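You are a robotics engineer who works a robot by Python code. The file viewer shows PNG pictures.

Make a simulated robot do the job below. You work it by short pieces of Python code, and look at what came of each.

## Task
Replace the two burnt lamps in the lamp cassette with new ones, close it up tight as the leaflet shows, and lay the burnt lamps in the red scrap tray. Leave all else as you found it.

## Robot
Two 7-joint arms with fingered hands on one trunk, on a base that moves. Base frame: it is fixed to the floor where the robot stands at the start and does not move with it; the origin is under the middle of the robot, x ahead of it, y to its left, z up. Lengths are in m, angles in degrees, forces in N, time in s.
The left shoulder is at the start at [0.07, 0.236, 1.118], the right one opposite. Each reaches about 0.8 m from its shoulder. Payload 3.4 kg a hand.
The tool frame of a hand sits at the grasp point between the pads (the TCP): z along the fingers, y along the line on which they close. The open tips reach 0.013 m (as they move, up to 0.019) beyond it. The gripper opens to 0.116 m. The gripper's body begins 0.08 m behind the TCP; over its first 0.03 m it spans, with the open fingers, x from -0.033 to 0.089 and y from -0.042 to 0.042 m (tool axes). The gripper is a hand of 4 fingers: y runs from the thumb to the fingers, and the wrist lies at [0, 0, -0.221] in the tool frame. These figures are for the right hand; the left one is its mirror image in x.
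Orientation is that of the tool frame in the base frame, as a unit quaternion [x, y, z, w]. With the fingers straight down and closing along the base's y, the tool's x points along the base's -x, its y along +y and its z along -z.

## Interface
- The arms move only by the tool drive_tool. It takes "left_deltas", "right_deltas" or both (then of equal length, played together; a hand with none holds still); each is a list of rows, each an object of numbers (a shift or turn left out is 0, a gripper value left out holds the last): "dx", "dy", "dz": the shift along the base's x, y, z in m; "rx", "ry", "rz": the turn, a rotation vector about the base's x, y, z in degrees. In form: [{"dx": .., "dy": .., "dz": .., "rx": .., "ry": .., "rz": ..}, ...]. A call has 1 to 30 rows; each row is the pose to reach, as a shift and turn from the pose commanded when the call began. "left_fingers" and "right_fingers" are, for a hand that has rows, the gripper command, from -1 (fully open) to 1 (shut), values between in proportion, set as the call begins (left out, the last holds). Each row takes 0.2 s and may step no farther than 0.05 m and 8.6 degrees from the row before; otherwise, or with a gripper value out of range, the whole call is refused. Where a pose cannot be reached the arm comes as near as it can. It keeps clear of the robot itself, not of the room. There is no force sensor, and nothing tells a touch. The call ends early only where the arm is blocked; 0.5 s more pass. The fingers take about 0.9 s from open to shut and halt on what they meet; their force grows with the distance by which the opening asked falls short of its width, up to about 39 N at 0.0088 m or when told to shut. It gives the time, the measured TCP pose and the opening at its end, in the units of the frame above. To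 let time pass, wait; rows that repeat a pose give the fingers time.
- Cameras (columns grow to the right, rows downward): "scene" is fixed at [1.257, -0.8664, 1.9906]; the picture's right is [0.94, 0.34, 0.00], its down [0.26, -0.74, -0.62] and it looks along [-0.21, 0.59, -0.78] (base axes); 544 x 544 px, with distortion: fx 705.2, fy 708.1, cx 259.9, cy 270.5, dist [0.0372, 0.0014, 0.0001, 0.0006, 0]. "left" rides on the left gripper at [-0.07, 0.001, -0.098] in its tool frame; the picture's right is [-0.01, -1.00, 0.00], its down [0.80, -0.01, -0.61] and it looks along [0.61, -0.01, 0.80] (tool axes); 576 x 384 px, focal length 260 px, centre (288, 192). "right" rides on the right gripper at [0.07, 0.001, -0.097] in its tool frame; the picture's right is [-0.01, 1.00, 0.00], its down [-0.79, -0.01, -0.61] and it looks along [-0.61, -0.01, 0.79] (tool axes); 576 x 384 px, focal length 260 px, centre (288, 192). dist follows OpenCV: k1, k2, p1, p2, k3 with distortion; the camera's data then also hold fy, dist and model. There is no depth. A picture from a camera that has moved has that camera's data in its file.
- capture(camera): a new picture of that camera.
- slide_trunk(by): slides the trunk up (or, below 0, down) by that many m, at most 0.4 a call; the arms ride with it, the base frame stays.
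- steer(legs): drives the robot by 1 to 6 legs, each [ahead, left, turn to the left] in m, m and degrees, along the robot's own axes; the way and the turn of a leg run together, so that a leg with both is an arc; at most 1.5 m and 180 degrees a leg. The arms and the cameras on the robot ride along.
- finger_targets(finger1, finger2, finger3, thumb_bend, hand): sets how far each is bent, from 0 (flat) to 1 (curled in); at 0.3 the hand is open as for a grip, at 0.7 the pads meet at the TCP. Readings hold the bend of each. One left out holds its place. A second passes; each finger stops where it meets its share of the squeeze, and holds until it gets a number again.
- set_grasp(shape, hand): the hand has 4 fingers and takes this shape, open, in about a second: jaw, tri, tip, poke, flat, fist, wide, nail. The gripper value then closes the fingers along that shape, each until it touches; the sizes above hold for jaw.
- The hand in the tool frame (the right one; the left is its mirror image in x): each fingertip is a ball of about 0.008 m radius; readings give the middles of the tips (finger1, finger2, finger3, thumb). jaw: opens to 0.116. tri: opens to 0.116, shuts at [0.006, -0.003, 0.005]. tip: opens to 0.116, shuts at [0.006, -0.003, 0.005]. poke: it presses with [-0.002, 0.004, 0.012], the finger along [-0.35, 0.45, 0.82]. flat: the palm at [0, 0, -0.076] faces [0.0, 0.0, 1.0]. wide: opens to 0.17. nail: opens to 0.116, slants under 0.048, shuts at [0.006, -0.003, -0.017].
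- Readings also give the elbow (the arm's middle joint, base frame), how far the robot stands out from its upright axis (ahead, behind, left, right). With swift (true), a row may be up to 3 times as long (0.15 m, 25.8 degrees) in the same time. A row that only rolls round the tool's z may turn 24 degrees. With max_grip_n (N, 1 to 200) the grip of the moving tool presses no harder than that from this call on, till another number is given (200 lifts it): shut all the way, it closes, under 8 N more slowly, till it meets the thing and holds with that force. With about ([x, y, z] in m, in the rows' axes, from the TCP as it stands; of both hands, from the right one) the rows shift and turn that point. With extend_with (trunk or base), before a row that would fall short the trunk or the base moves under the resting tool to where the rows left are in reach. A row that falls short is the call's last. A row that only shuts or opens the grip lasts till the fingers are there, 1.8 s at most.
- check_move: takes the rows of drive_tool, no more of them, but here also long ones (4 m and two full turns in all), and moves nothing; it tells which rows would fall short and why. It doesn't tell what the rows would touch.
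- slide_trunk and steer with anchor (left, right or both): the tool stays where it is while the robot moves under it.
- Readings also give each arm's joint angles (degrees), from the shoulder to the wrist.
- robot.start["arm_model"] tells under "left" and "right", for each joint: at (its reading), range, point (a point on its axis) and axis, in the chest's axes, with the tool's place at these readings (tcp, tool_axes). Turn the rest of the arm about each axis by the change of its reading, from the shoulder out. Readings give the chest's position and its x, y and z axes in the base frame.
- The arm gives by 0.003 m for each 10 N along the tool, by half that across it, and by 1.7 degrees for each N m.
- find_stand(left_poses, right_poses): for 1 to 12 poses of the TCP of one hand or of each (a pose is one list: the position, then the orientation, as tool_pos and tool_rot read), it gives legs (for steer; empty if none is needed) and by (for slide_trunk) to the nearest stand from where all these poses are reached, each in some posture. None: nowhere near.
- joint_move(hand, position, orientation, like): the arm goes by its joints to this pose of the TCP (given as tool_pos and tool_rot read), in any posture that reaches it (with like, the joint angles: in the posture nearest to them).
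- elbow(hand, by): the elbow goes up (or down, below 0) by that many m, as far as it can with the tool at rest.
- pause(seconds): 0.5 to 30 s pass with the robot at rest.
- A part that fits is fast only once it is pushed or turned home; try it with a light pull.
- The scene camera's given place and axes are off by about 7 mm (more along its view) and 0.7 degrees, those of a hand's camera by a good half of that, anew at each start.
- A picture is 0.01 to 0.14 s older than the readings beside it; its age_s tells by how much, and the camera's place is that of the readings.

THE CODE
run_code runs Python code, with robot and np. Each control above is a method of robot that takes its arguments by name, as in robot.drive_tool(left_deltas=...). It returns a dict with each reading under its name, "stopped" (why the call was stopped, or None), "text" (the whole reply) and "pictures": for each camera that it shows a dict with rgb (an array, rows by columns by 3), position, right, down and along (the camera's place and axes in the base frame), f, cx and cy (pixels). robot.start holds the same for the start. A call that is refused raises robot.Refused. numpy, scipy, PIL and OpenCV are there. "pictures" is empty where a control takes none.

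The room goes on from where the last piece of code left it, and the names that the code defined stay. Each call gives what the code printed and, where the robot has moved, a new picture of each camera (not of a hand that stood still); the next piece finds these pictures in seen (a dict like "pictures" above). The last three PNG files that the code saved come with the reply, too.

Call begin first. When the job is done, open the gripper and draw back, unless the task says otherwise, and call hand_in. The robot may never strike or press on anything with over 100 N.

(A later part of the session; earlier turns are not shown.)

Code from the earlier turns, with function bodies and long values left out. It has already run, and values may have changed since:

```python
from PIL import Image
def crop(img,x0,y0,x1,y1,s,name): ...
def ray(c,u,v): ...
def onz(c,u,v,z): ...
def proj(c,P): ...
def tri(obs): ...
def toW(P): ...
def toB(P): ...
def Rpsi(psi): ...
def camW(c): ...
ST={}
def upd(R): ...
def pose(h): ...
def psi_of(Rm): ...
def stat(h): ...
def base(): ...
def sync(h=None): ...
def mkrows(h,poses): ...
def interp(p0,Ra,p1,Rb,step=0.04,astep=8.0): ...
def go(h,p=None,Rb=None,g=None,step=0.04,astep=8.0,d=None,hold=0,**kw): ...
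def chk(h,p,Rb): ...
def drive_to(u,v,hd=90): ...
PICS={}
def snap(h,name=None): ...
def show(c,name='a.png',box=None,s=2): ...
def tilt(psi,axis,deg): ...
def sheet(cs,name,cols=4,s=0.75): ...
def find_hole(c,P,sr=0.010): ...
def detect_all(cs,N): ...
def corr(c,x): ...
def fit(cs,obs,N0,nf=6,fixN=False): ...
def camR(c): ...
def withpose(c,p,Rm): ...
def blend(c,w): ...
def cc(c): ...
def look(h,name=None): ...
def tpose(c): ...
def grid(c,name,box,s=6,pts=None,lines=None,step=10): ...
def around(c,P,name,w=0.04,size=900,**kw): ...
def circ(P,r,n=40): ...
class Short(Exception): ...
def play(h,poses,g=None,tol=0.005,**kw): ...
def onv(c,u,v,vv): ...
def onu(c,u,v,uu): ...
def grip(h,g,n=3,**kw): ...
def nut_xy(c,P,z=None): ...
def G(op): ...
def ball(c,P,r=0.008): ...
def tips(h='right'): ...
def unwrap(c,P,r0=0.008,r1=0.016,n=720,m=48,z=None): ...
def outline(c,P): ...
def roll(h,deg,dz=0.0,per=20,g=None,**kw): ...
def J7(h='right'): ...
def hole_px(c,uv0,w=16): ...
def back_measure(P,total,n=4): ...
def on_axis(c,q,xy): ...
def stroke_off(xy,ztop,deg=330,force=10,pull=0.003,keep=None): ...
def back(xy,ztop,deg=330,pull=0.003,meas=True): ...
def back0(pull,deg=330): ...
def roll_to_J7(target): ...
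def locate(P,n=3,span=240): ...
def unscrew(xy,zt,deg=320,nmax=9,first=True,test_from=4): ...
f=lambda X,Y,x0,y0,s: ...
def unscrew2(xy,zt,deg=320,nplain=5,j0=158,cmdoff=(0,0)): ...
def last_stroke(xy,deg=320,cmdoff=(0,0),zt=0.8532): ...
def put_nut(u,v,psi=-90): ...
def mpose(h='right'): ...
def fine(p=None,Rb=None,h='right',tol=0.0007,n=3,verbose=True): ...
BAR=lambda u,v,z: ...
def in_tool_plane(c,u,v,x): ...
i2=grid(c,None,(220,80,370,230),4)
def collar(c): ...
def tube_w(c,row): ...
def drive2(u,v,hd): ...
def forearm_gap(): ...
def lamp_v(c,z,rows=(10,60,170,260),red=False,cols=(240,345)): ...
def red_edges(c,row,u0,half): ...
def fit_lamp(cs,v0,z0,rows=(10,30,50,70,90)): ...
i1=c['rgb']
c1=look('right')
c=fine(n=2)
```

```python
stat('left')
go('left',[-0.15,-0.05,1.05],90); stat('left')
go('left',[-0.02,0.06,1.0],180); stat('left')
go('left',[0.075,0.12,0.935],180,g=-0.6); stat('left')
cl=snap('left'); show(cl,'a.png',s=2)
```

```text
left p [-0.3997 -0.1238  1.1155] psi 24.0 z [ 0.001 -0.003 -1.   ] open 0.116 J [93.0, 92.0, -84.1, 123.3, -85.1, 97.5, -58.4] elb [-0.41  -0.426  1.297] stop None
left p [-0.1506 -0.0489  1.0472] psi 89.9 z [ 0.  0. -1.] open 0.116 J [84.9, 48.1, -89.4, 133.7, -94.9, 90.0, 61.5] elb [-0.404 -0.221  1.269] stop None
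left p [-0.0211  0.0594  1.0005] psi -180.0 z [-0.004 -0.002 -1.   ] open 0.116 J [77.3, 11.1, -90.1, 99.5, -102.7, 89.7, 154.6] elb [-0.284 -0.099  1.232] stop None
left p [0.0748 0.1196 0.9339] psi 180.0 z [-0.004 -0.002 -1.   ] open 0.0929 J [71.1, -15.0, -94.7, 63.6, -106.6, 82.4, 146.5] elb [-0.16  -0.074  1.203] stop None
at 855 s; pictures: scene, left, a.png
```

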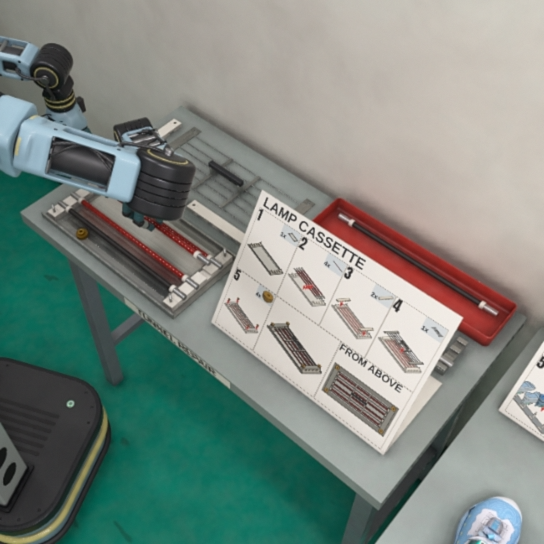

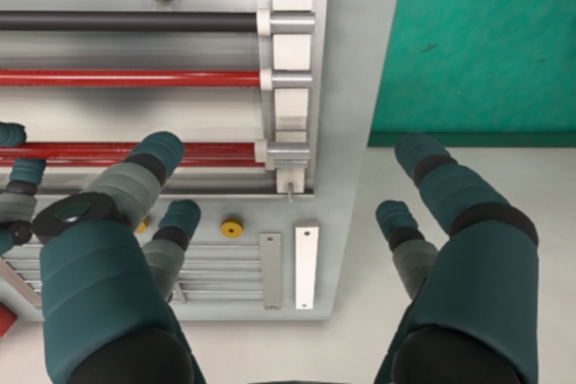

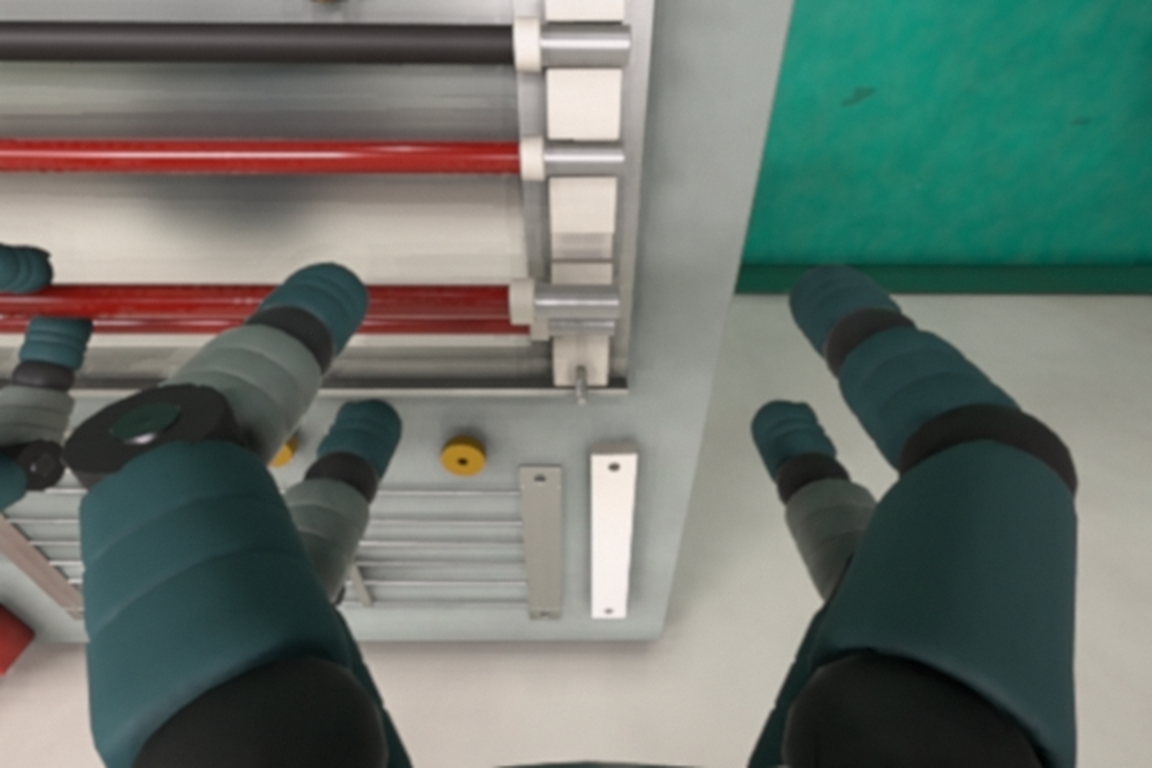

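```python
go('left',[0.085,0.155,0.925]); stat('left')
go('right',[0.2777,0.135,0.835],step=0.008); c=fine(n=2)
cl=snap('left'); i1=grid(cl,None,(240,20,340,150),7); i2=grid(c,None,(240,280,340,345),7)
Image.fromarray(i1).save('a.png'); Image.fromarray(i2).save('b.png')
def inhand_axis(c):
    p,Rm=tpose(c); out=[]
    for r_ in (5,40,80,170,240,280,305):
        e=red_edges(c,r_,290,30 if r_<100 else 13)
        if e is None: continue
        o,d=ray(c,np.mean(e),r_); o=Rm.inv().apply(o-p); d=Rm.inv().apply(d); P=o+d*(0.0035-o[2])/d[2]; out.append(p+Rm.apply(P))
    out=np.array(out); k=np.polyfit(out[:,0],out[:,1],1); return np.polyval(k,[0.072,0.257,0.442])
print(inhand_axis(c),tpose(c)[0])
```

```text
SHORT None err [-0.0043 -0.008   0.0016] 0.16550909384529658
time_s: 855.7
left_tool_pos: [0.5305, 0.1234, 0.9266]
left_tool_rot: [0.831, 0.557, -0.001, -0.001]
left_opening: 0.093
left_shape: jaw
left_bend: [0.38, 0.38, 0.38, 0.38]
left_fingertips: [[-0.019, 0.0539, 0.0053], [0.0188, 0.0537, 0.0055], [0.0191, -0.0543, 0.0054], [-0.019, -0.0539, 0.0052]]
left_joint angles: [70.3, -21.7, -94.4, 49.3, -106.0, 80.6, 139.1]
left_elbow: [0.2535, -0.0034, 1.2071]
left hand out of reach, approached as far as the arm can: row 1 (row 1: joint 2 at its end (1 is at
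left p [0.0807 0.147  0.9266] psi 180.0 z [-0.003 -0.001 -1.   ] open 0.093 J [70.3, -21.7, -94.4, 49.3, -106.0, 80.6, 139.1] elb [-0.127 -0.075  1.207] stop None
Traceback (most recent call last):
  File "code82", line 2, in <module>
    go('left',[0.085,0.155,0.925]); stat('left')
    ~~^^^^^^^^^^^^^^^^^^^^^^^^^^^^
  File "code6", line 55, in go
    return play(h,ps,g,**kw)
  File "code15", line 12, in play
    print('SHORT',R['stopped'],'err',p-CMD[h][0],ea); print(R['text'][:500]); stat(h); sync(h); raise Short()
                                                                                                ^^^^^^^^^^^^^
Short
at 856 s; pictures: scene, left
```

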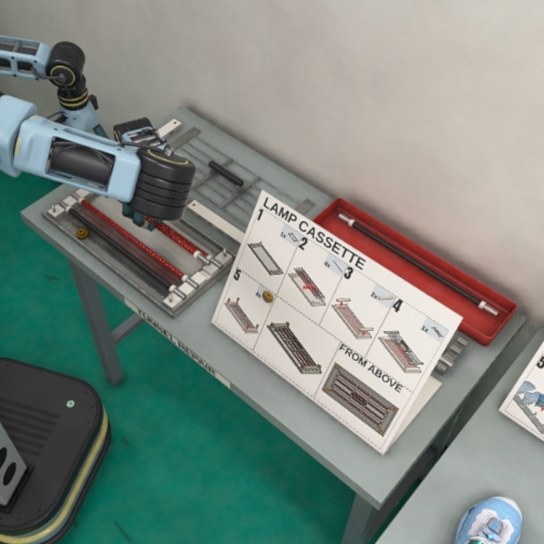

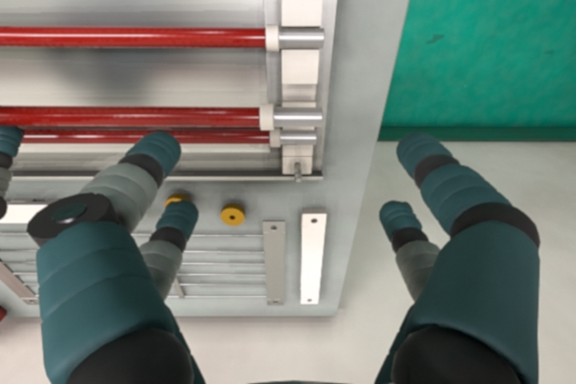

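```python
go('right',[0.2777,0.135,0.835],step=0.008); c=fine(n=2)
def inhand_axis(c):
    p,Rm=tpose(c); out=[]
    for r_ in (5,40,80,170,240,280,305):
        e=red_edges(c,r_,290,30 if r_<100 else 13)
        if e is None: continue
        o,d=ray(c,np.mean(e),r_); o=Rm.inv().apply(o-p); d=Rm.inv().apply(d); P=o+d*(0.0035-o[2])/d[2]; out.append(p+Rm.apply(P))
    out=np.array(out); k=np.polyfit(out[:,0],out[:,1],1); return np.polyval(k,[0.072,0.257,0.442])
def both(lbox=(245,20,345,150)):
    c=look('right'); cl=snap('left'); grid(cl,'a.png',lbox,7); grid(c,'b.png',(215,280,365,345),7)
    print(inhand_axis(c),tpose(c)[0],psi_of(tpose(c)[1])); return c,cl
c,cl=both()
```

```text
fine 2 [ 0.5 -0.5 -0.1] 0.65
[0.1353 0.1349 0.1345] [0.2772 0.1355 0.8351] -89.5991053298055
at 859 s; pictures: scene, right, a.png, b.png
```

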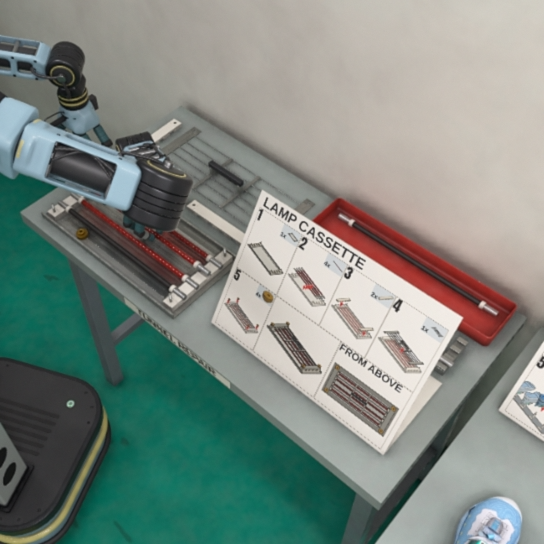

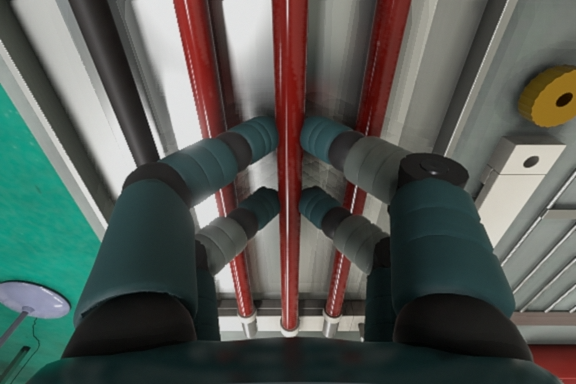

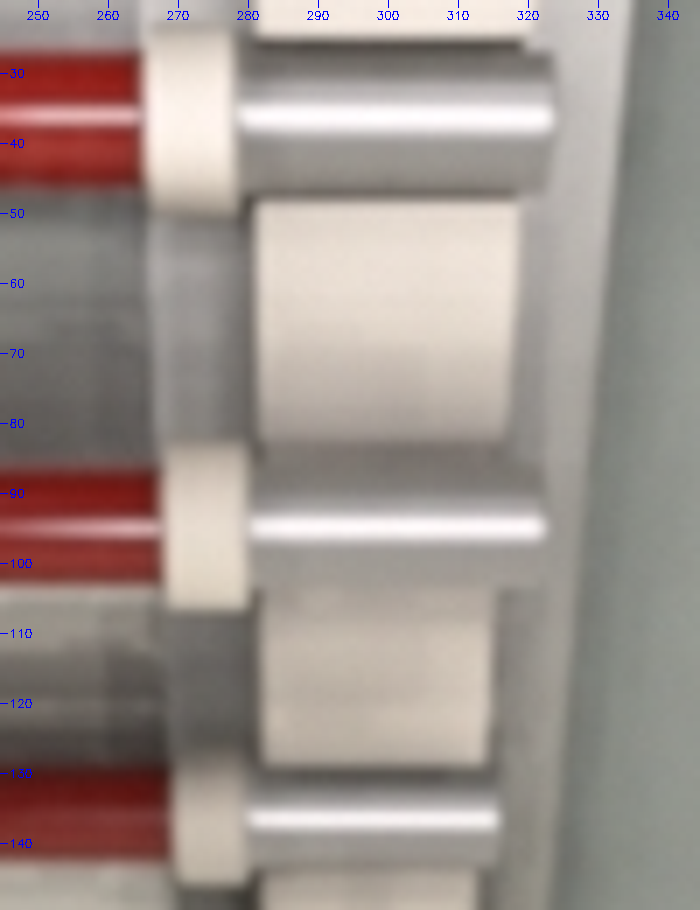

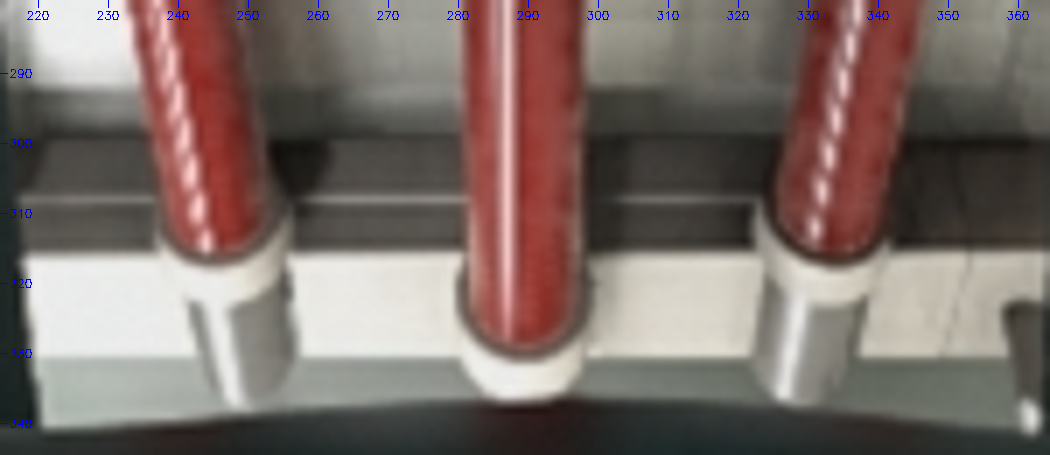

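```python
go('right',d=[0.0006,0,-0.006],step=0.002); c,cl=both()
```

```text
[0.1334 0.133  0.1326] [0.2768 0.1336 0.8287] -89.58435410080862
at 860 s; pictures: scene, right, a.png, b.png
```

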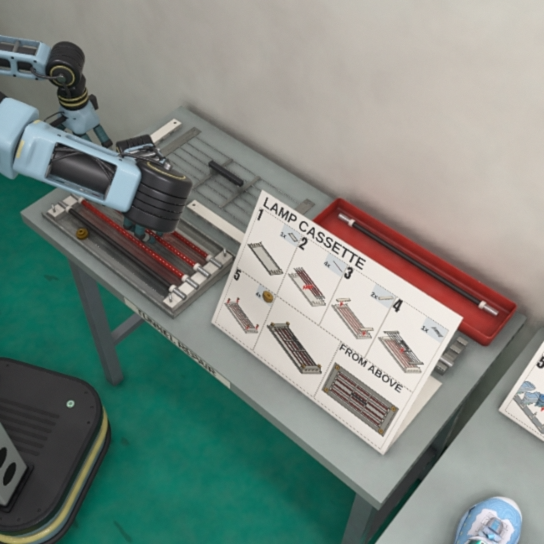

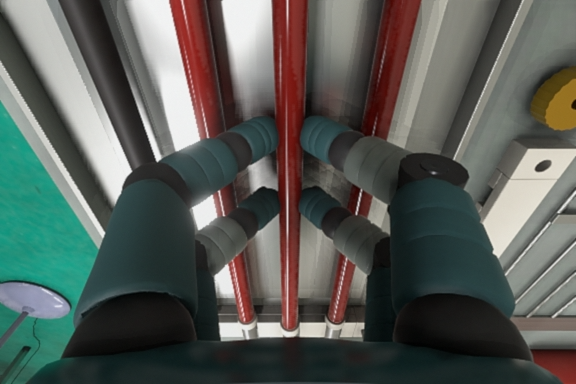

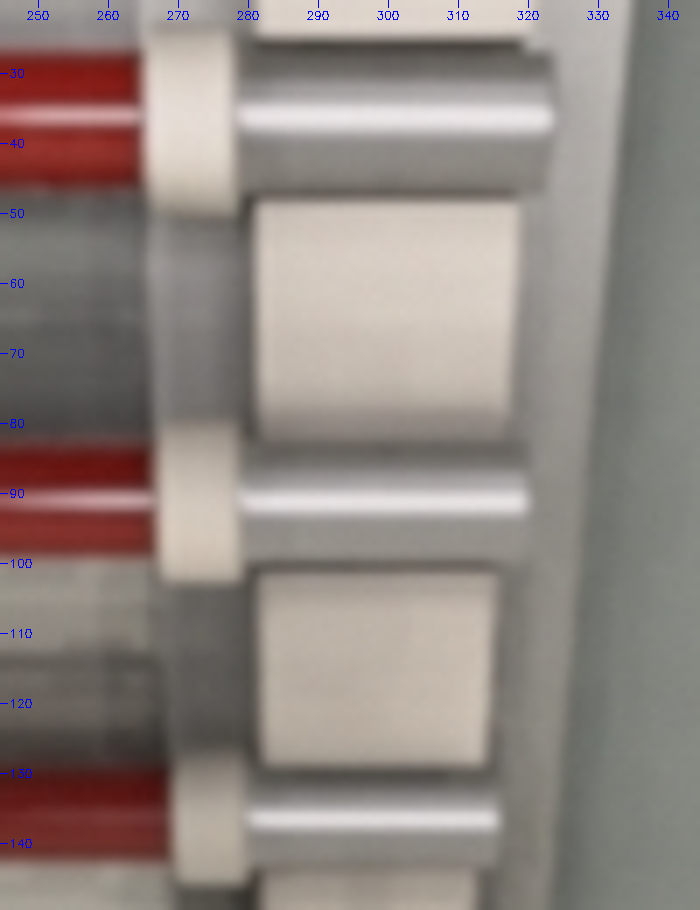

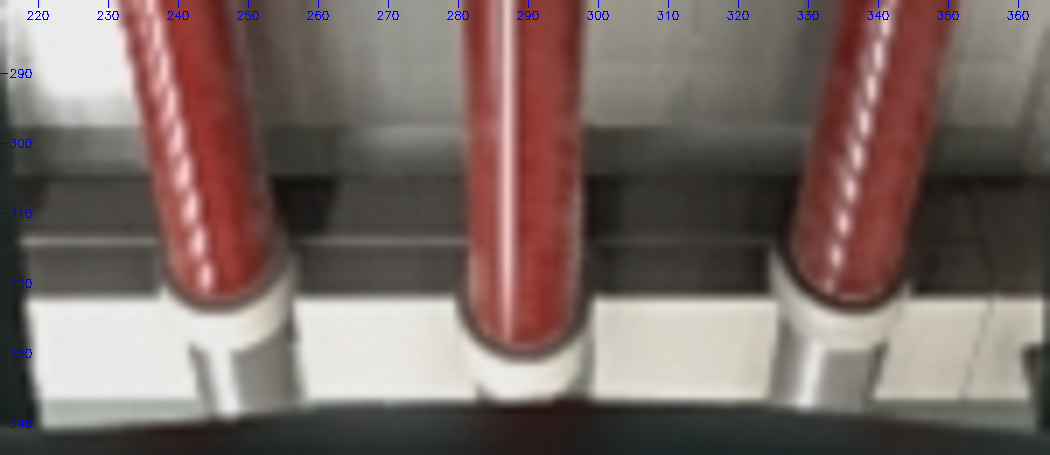

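```python
go('right',d=[0,0.0014,-0.003],step=0.002); go('right',d=[0,0,-0.0032],step=0.0016); c,cl=both()
```

```text
[0.1348 0.1344 0.1341] [0.2775 0.135  0.8233] -89.68176237475528
at 862 s; pictures: scene, right, a.png, b.png
```

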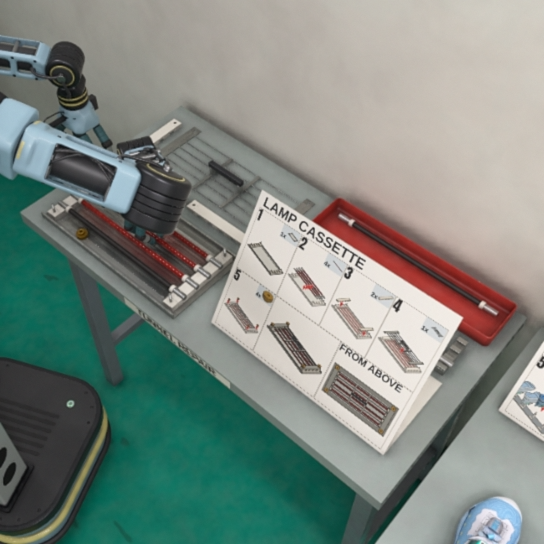

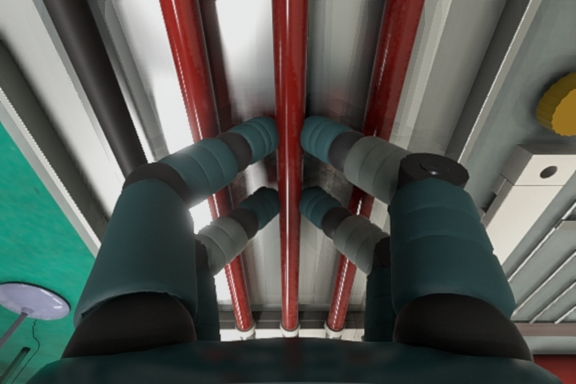

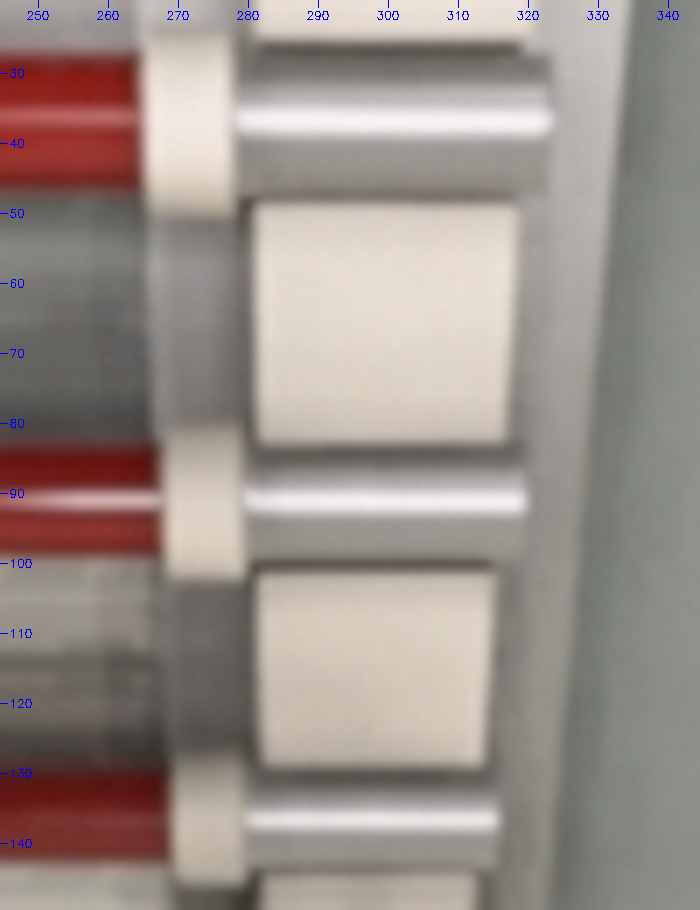

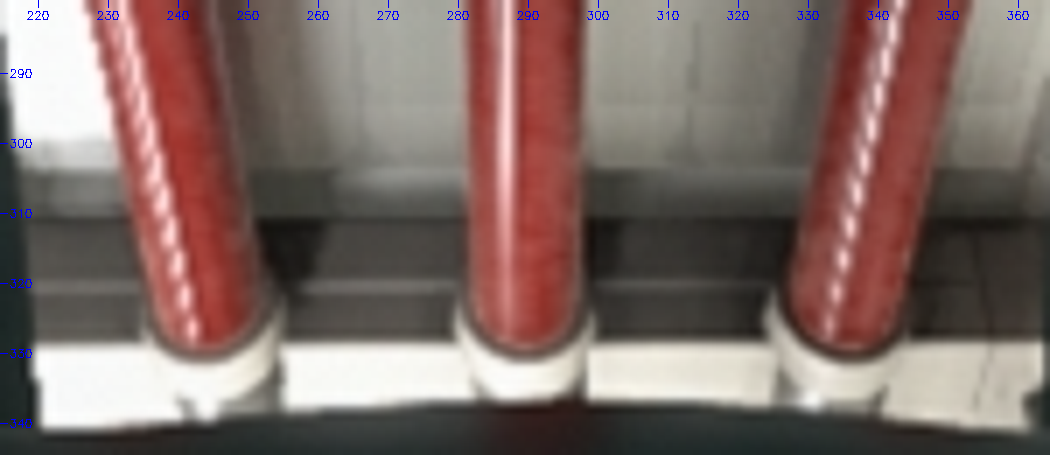

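```python
go('right',d=[0,0,-0.0005]); grip('right',G(0.018),n=3); go('right',d=[0,0,0.035],step=0.005)
c=look('right'); cl=snap('left'); i1=grid(cl,None,(245,20,345,150),4); grid(c,'b.png',(215,270,365,345),7); Image.fromarray(i1).save('a.png')
go('left',[0.0,0.06,1.0]); go('left',[-0.2,-0.05,1.06],150); stat('left')
go('right',[0.277,0.0627,0.86],step=0.02); go('right',[0.277,0.0627,0.845],step=0.01); c=fine(Rb=-90,n=3); print(lamp_v(c,0.8187,rows=(10,60,170,250),cols=(260,320))); stat('right')
```

```text
left p [-0.1994 -0.051   1.0567] psi 150.1 z [ 0.002  0.001 -1.   ] open 0.093 J [81.4, 57.7, -83.9, 133.2, -94.3, 92.1, 111.3] elb [-0.419 -0.268  1.271] stop None
fine 3 [-1.7  0.2  0.8] 0.23
[[0.2183 0.0642 0.8187]
 [0.2358 0.0655 0.8187]
 [0.2915 0.067  0.8187]
 [0.3595 0.0627 0.8187]]
right p [0.2788 0.0626 0.8445] psi -90.2 z [-0.002  0.002 -1.   ] open 0.0181 J [-3.6, 83.4, -45.6, 129.0, 48.8, -59.0, 77.6] elb [ 0.518 -0.015  1.236] stop None
at 873 s; pictures: scene, right, left, b.png, a.png
```

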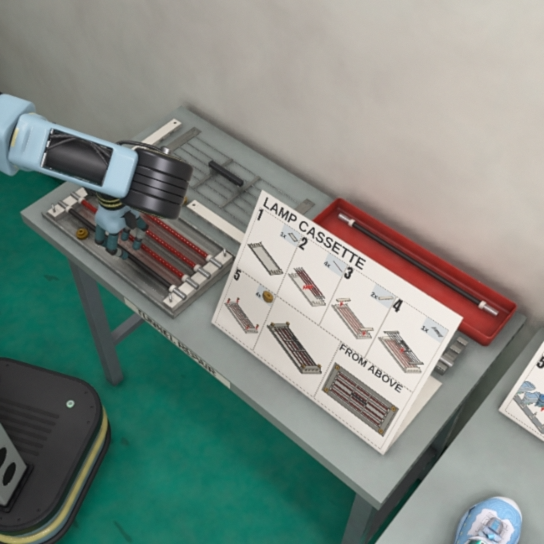

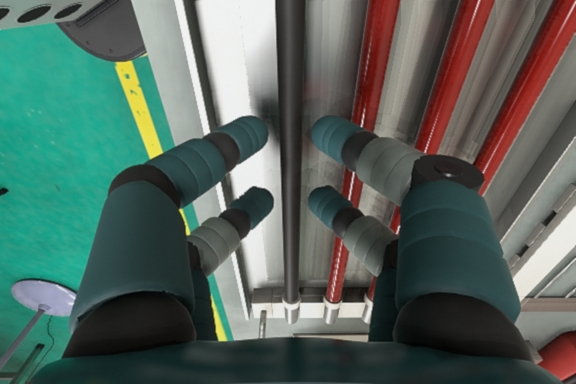

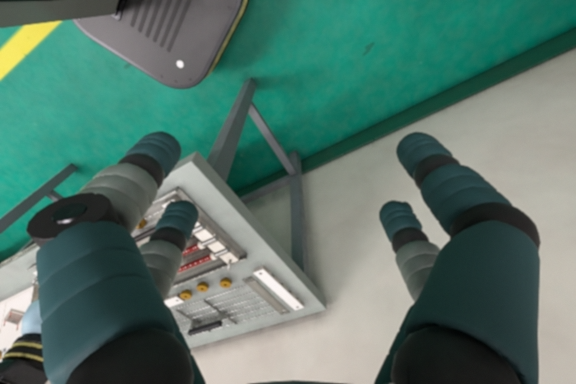

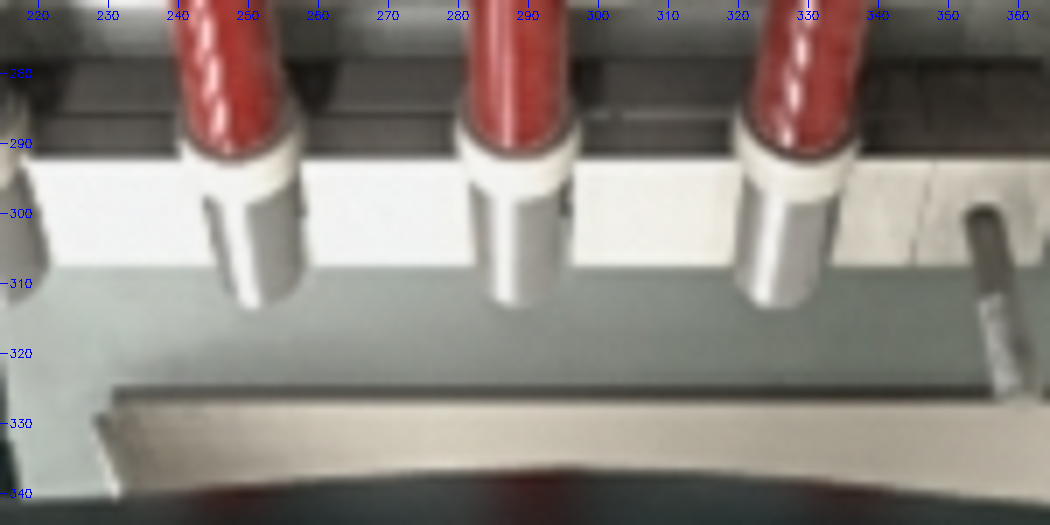

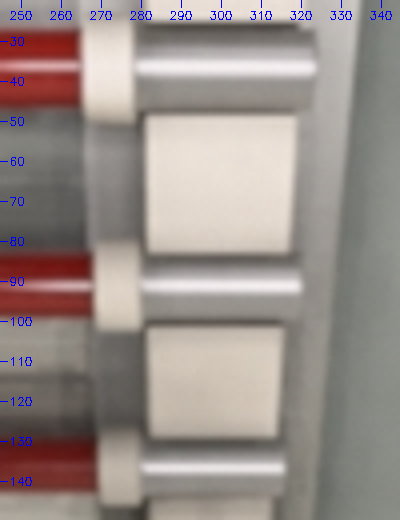

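```python
def nudge(p,tol=(0.0008,0.0008,0.0006),n=4,gain=0.65,h='right'):
    p=np.array(p,float)
    for k in range(n+1):
        pm,Rm,c=mpose(h); e=p-pm
        if (np.abs(e)<tol).all() or k==n: break
        e2=np.where(np.abs(e)<tol,0,e)*gain
        go(h,d=e2,step=0.004)
    print('nudge',k,(e*1000).round(1),'psi %.2f'%psi_of(Rm)); return c
go('right',[0.277,0.0627,0.8235],step=0.004); c=nudge([0.277,0.0627,0.8223],tol=(0.002,0.001,0.0006))
grip('right',1.0,n=5,max_grip_n=9); print(tips(),ST['right_opening'])
c=look('right','lamp_ref1'); print(tpose(c)[0],psi_of(tpose(c)[1]))
go('right',d=[0,0,0.03],step=0.003); c1=look('right'); print(tpose(c1)[0],tips())
sheet([c['rgb'],c1['rgb']],'a.png',2,1.5)
```

```text
nudge 0 [-1.  -0.1  0.3] psi -90.14
[[19.6, 10.8, 3.8], [-19.7, 11.3, 3.8], [-18.6, -10.3, 3.6], [19.3, -11.3, 3.8]] 0.0091
[0.278  0.0627 0.8218] -90.10662767353759
[0.2777 0.0629 0.8516] [[19.6, 10.8, 3.8], [-19.7, 11.3, 3.8], [-18.6, -10.3, 3.6], [19.3, -11.3, 3.8]]
at 878 s; pictures: scene, right, a.png
```

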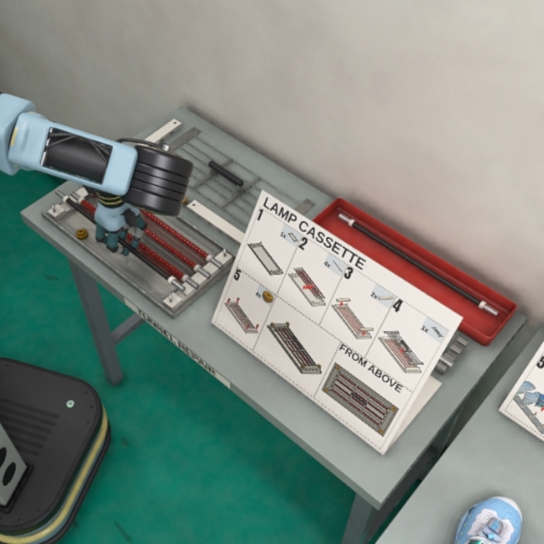

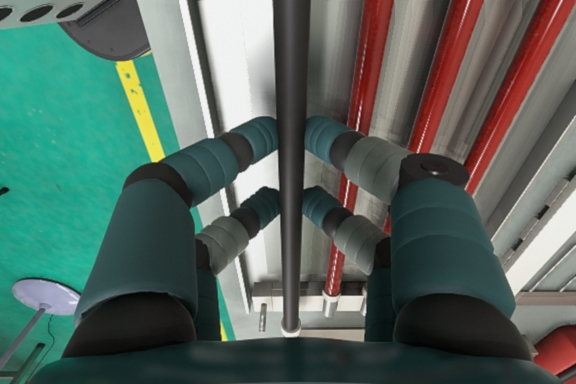

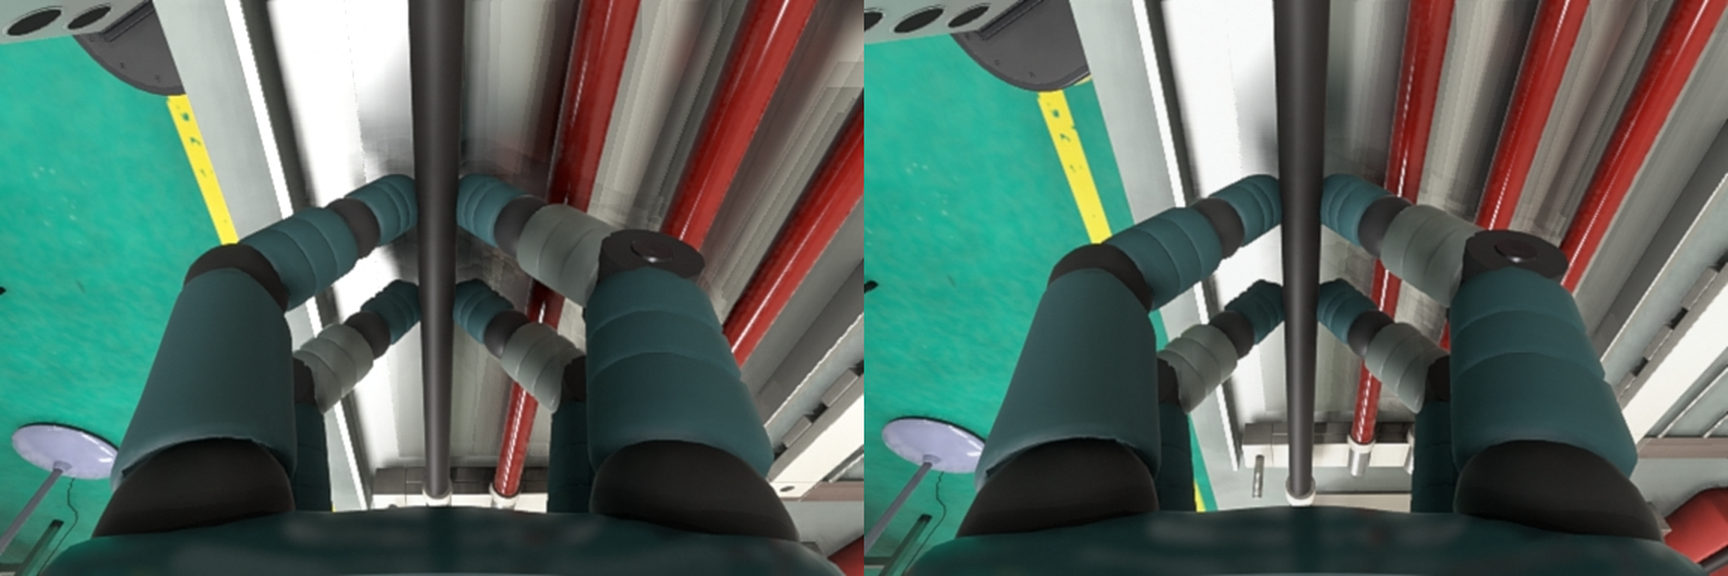

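```python
go('right',[0.277,0.15,1.02],step=0.03)
upd(robot.slide_trunk(by=0.125)); sync(); stat('right')
assert pose('right')[0][2]>1.12
drive2(0.515,-0.14,113.6); stat('right')
go('right',[0.765,0.42,1.10],-90); go('right',[0.771,0.427,0.95]); go('right',[0.771,0.427,0.86],step=0.02); c=fine(n=1); forearm_gap(); stat('right')
print(lamp_v(c,0.8115,rows=(10,60,100),cols=(318,390))); show(c,'a.png',s=2)
```

```text
right p [0.2774 0.1511 1.1437] psi -90.2 z [-0.002  0.002 -1.   ] open 0.0081 J [12.5, 100.4, -25.8, 130.9, 89.1, -73.4, 61.7] elb [ 0.52  -0.015  1.454] stop None
base [ 0.0936 -0.2997  0.    ] 114.1 chest [ 0.0913 -0.2973  1.4111] [-0.92, 0.02]
None
base [ 0.5199 -0.1399  0.    ] 114.1 chest [ 0.5181 -0.1369  1.4109] [-0.918, 0.022]
right p [0.7051 0.3121 1.1438] psi -90.2 z [-0.004 -0.003 -1.   ] open 0.0093 J [12.7, 100.6, -25.9, 130.7, 89.7, -73.3, 61.3] elb [0.947 0.146 1.454] stop None
fine 1 [ 1.3 -0.5  0.4] 0.49
forearm axis to leaflet top 0.125 elbow [0.849 0.174 1.234]
right p [0.7703 0.4268 0.8598] psi -89.7 z [ 0.001  0.006 -1.   ] open 0.0079 J [17.0, 48.9, -35.6, 62.3, 57.7, -62.5, 23.0] elb [0.849 0.174 1.234] stop None
[[0.7106 0.4583 0.8115]
 [0.7314 0.4585 0.8115]
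 [0.7516 0.4585 0.8115]]
at 891 s; pictures: scene, right, left, a.png
```

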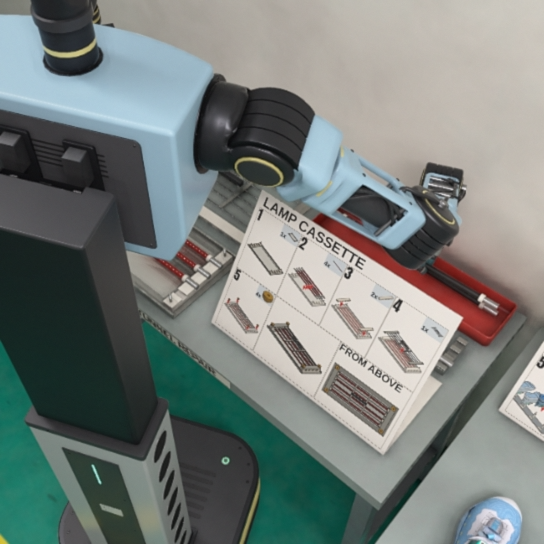

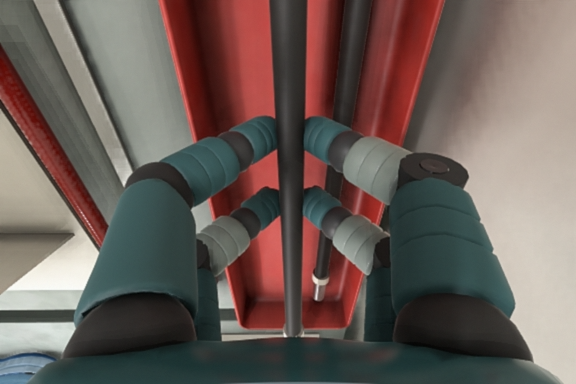

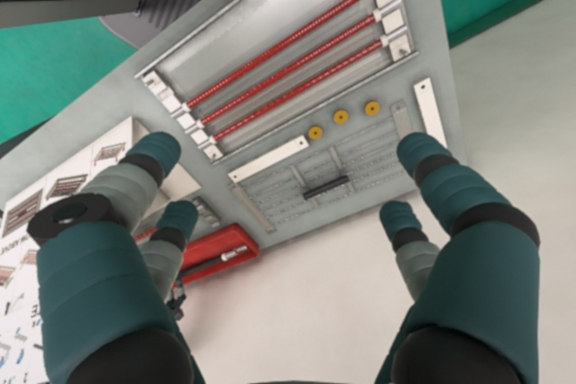

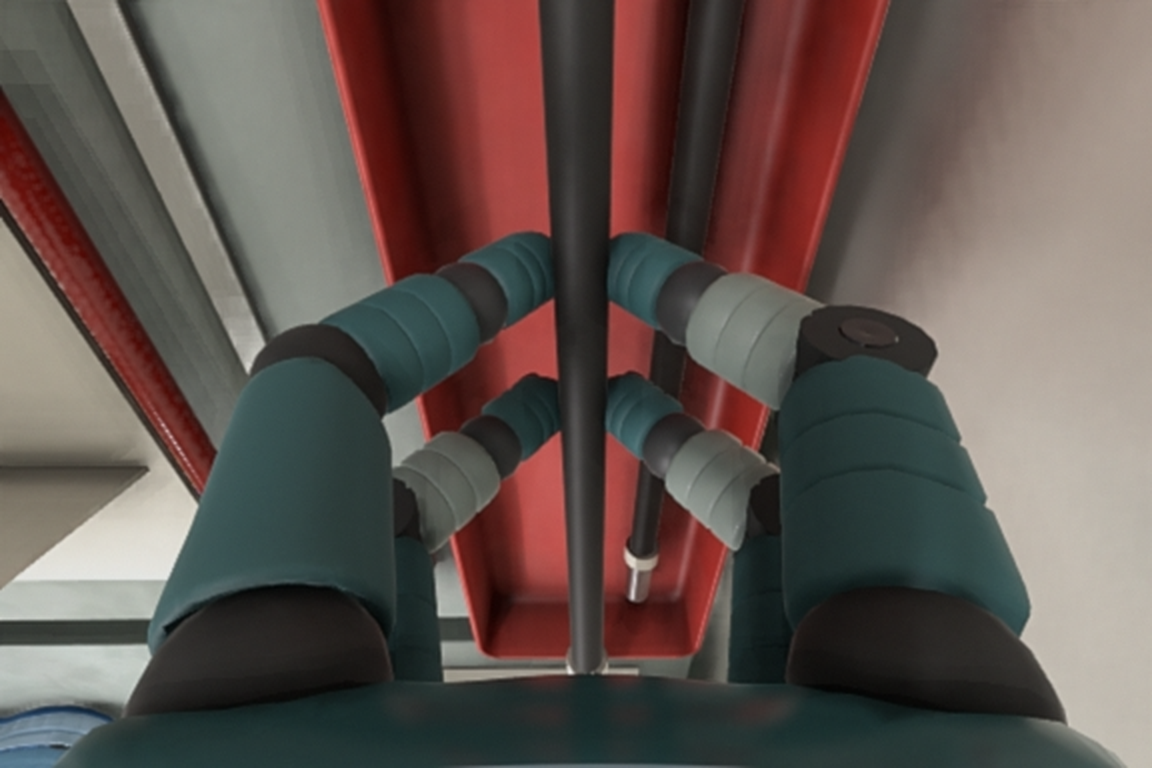

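```python
go('right',[0.771,0.427,0.828],step=0.007); c1=look('right'); print(tpose(c1)[0])
go('right',d=[0,0,0.8165-tpose(c1)[0][2]],step=0.002); c2=look('right'); print(tpose(c2)[0],tips()); forearm_gap()
grip('right',G(0.015),n=3); go('right',d=[0,0,0.04],step=0.005); go('right',d=[0,0,0.04],g=G(0.05)); c3=look('right')
sheet([c1['rgb'],c2['rgb'],c3['rgb']],'a.png',2,1.5)
```

```text
[0.7696 0.4262 0.8283]
[0.7701 0.4283 0.8172] [[19.6, 10.8, 3.8], [-19.7, 11.3, 3.8], [-19.1, -10.2, 4.0], [19.3, -11.3, 3.8]]
forearm axis to leaflet top 0.104 elbow [0.814 0.18  1.216]
at 898 s; pictures: scene, right, a.png
```

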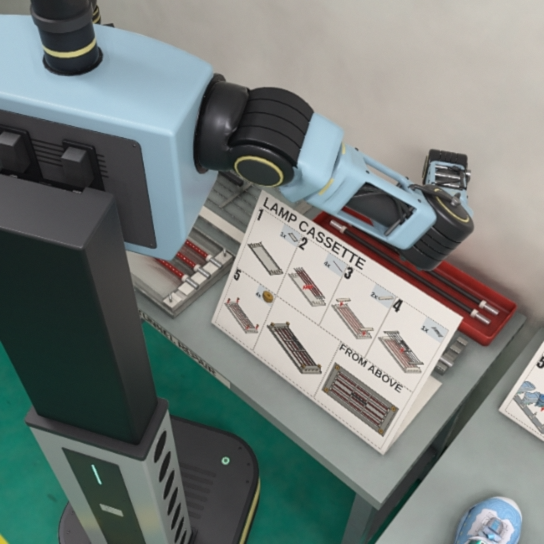

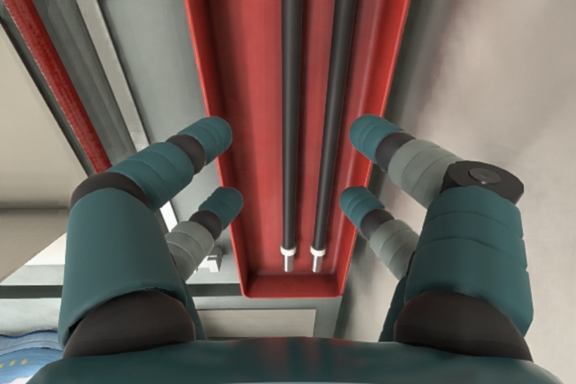

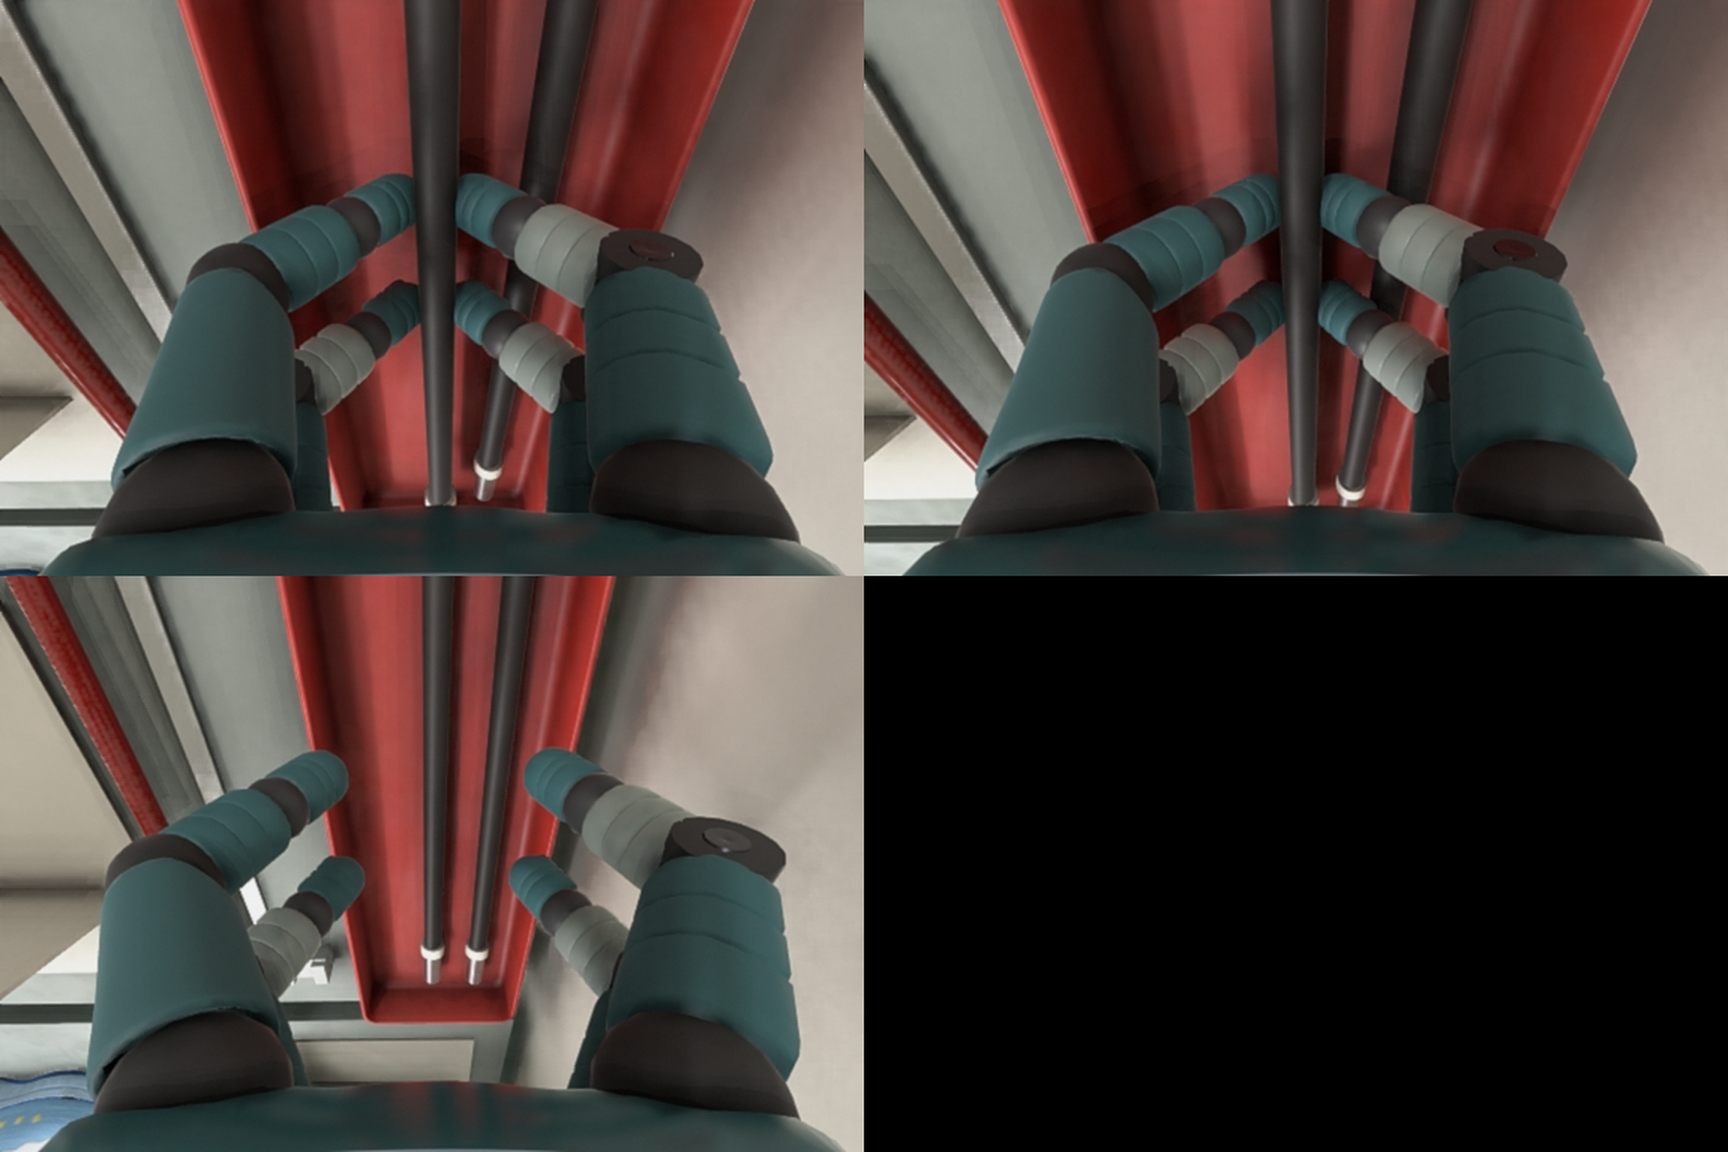

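```python
Rt=tilt(-90,[1,0,0],-13); zt_=Rt.apply([0,0,1]); print(zt_)
LAMP=np.array([0.759,0.288,0.8235]); PG=LAMP-zt_*0.0035
go('right',[0.759,0.36,0.92],Rt,g=G(0.02)); forearm_gap()
go('right',PG-zt_*0.06,step=0.02); forearm_gap()
go('right',PG-zt_*0.025,step=0.01); c=fine(n=2); forearm_gap(); stat('right')
print(lamp_v(c,0.8235,red=True,rows=(10,60,170,260,290),cols=(260,320))); show(c,'a.png')
```

```text
[ 0.     -0.225  -0.9744]
forearm axis to leaflet top 0.154 elbow [0.888 0.16  1.265]
forearm axis to leaflet top 0.116 elbow [0.903 0.141 1.266]
fine 2 [ 0.1 -0.3 -0.1] 0.25
forearm axis to leaflet top 0.088 elbow [0.892 0.134 1.25 ]
right p [0.7584 0.2939 0.8511] psi -90.3 z [ 0.003 -0.222 -0.975] open 0.0203 J [2.0, 56.5, -36.8, 81.9, 63.5, -67.4, 34.7] elb [0.892 0.134 1.25 ] stop None
[[0.6987 0.2879 0.8235]
 [0.7166 0.2879 0.8235]
 [0.7739 0.2874 0.8235]
 [0.856  0.2872 0.8235]
 [0.8974 0.2868 0.8235]]
at 903 s; pictures: scene, right, a.png
```

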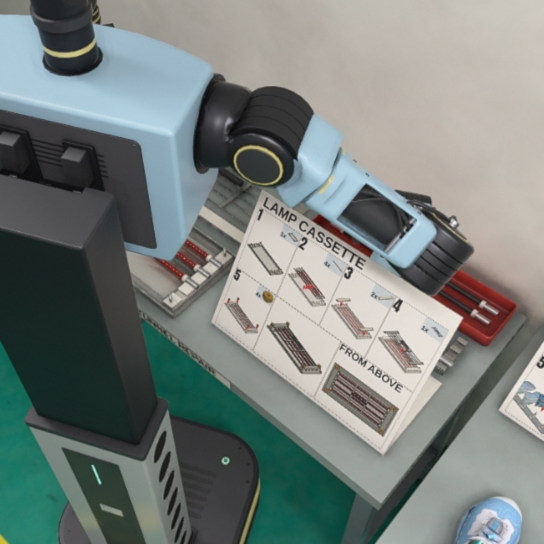

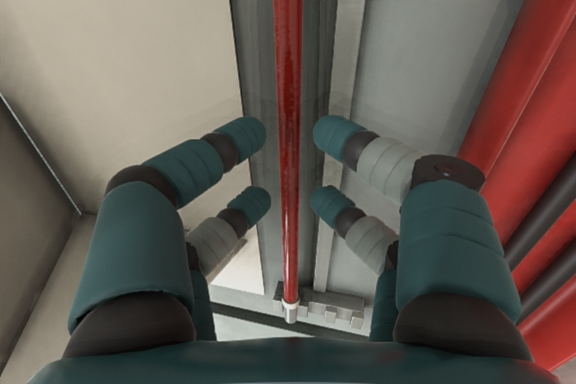

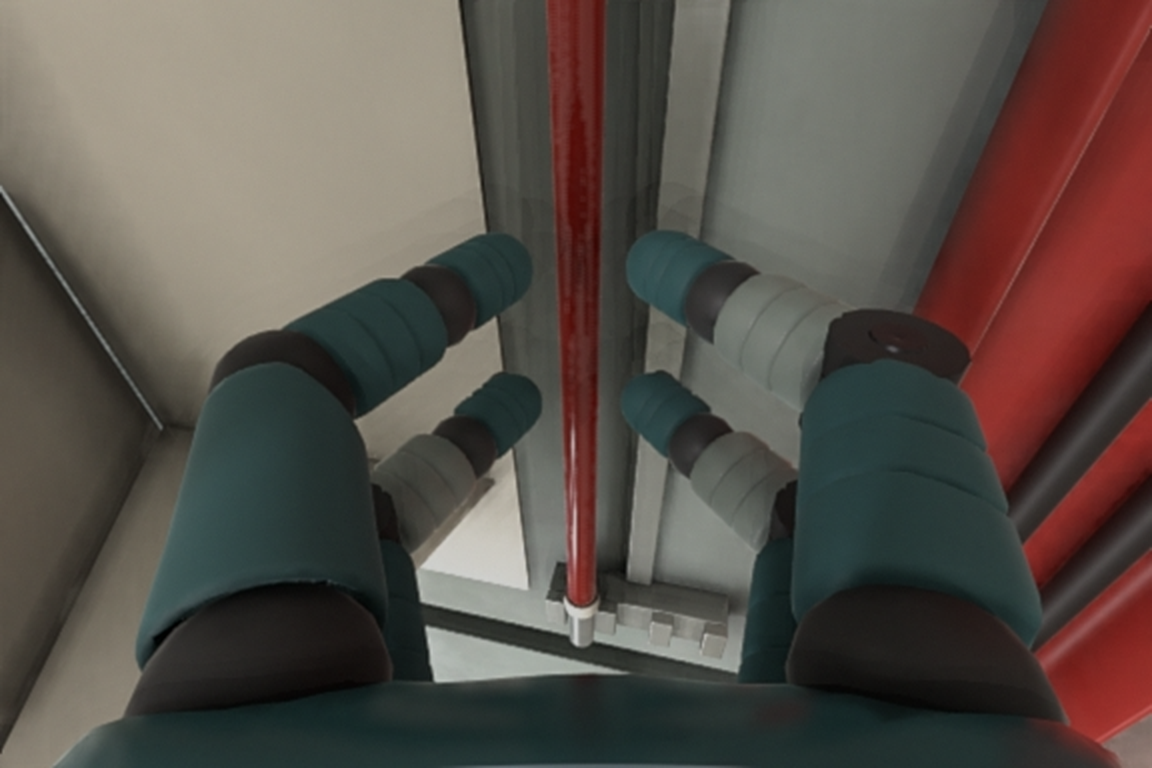

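```python
R=upd(robot.elbow(hand='right',by=0.05)); print(R['stopped']); forearm_gap(); stat('right')
PG=np.array([0.759,0.2877,0.8235])-zt_*0.0035
c=fine(PG-zt_*0.02,Rt,n=1)
go('right',PG,step=0.004); c=nudge(PG,tol=(0.002,0.001,0.0006)); forearm_gap(); i1=c['rgb']
grip('right',1.0,n=5,max_grip_n=9); print(tips(),ST['right_opening'])
c=look('right','new2_ref'); print(tpose(c)[0],psi_of(tpose(c)[1]))
go('right',d=[0,0.001,0.018],step=0.003); c1=look('right'); print(tpose(c1)[0],tips())
sheet([i1,c['rgb'],c1['rgb']],'a.png',2,1.5)
```

```text
None
forearm axis to leaflet top 0.109 elbow [0.892 0.184 1.292]
right p [0.7585 0.2939 0.8509] psi -90.2 z [ 0.003 -0.222 -0.975] open 0.0203 J [30.2, 65.3, -78.9, 82.0, 79.2, -53.4, 40.2] elb [0.892 0.184 1.292] stop None
fine 1 [-0.9 -0.8 -0.4] 0.41
nudge 1 [-1.5 -0.3 -0.1] psi -89.74
forearm axis to leaflet top 0.095 elbow [0.879 0.185 1.28 ]
[[18.9, 11.0, 5.1], [-18.1, 11.3, 4.3], [-18.6, -11.7, 3.7], [17.7, -11.8, 4.2]] 0.0094
[0.7604 0.2888 0.8269] -89.75420715874438
[0.7608 0.2895 0.8446] [[18.9, 11.0, 5.1], [-18.1, 11.3, 4.3], [-18.6, -11.7, 3.7], [17.7, -11.8, 4.2]]
at 911 s; pictures: scene, right, a.png
```

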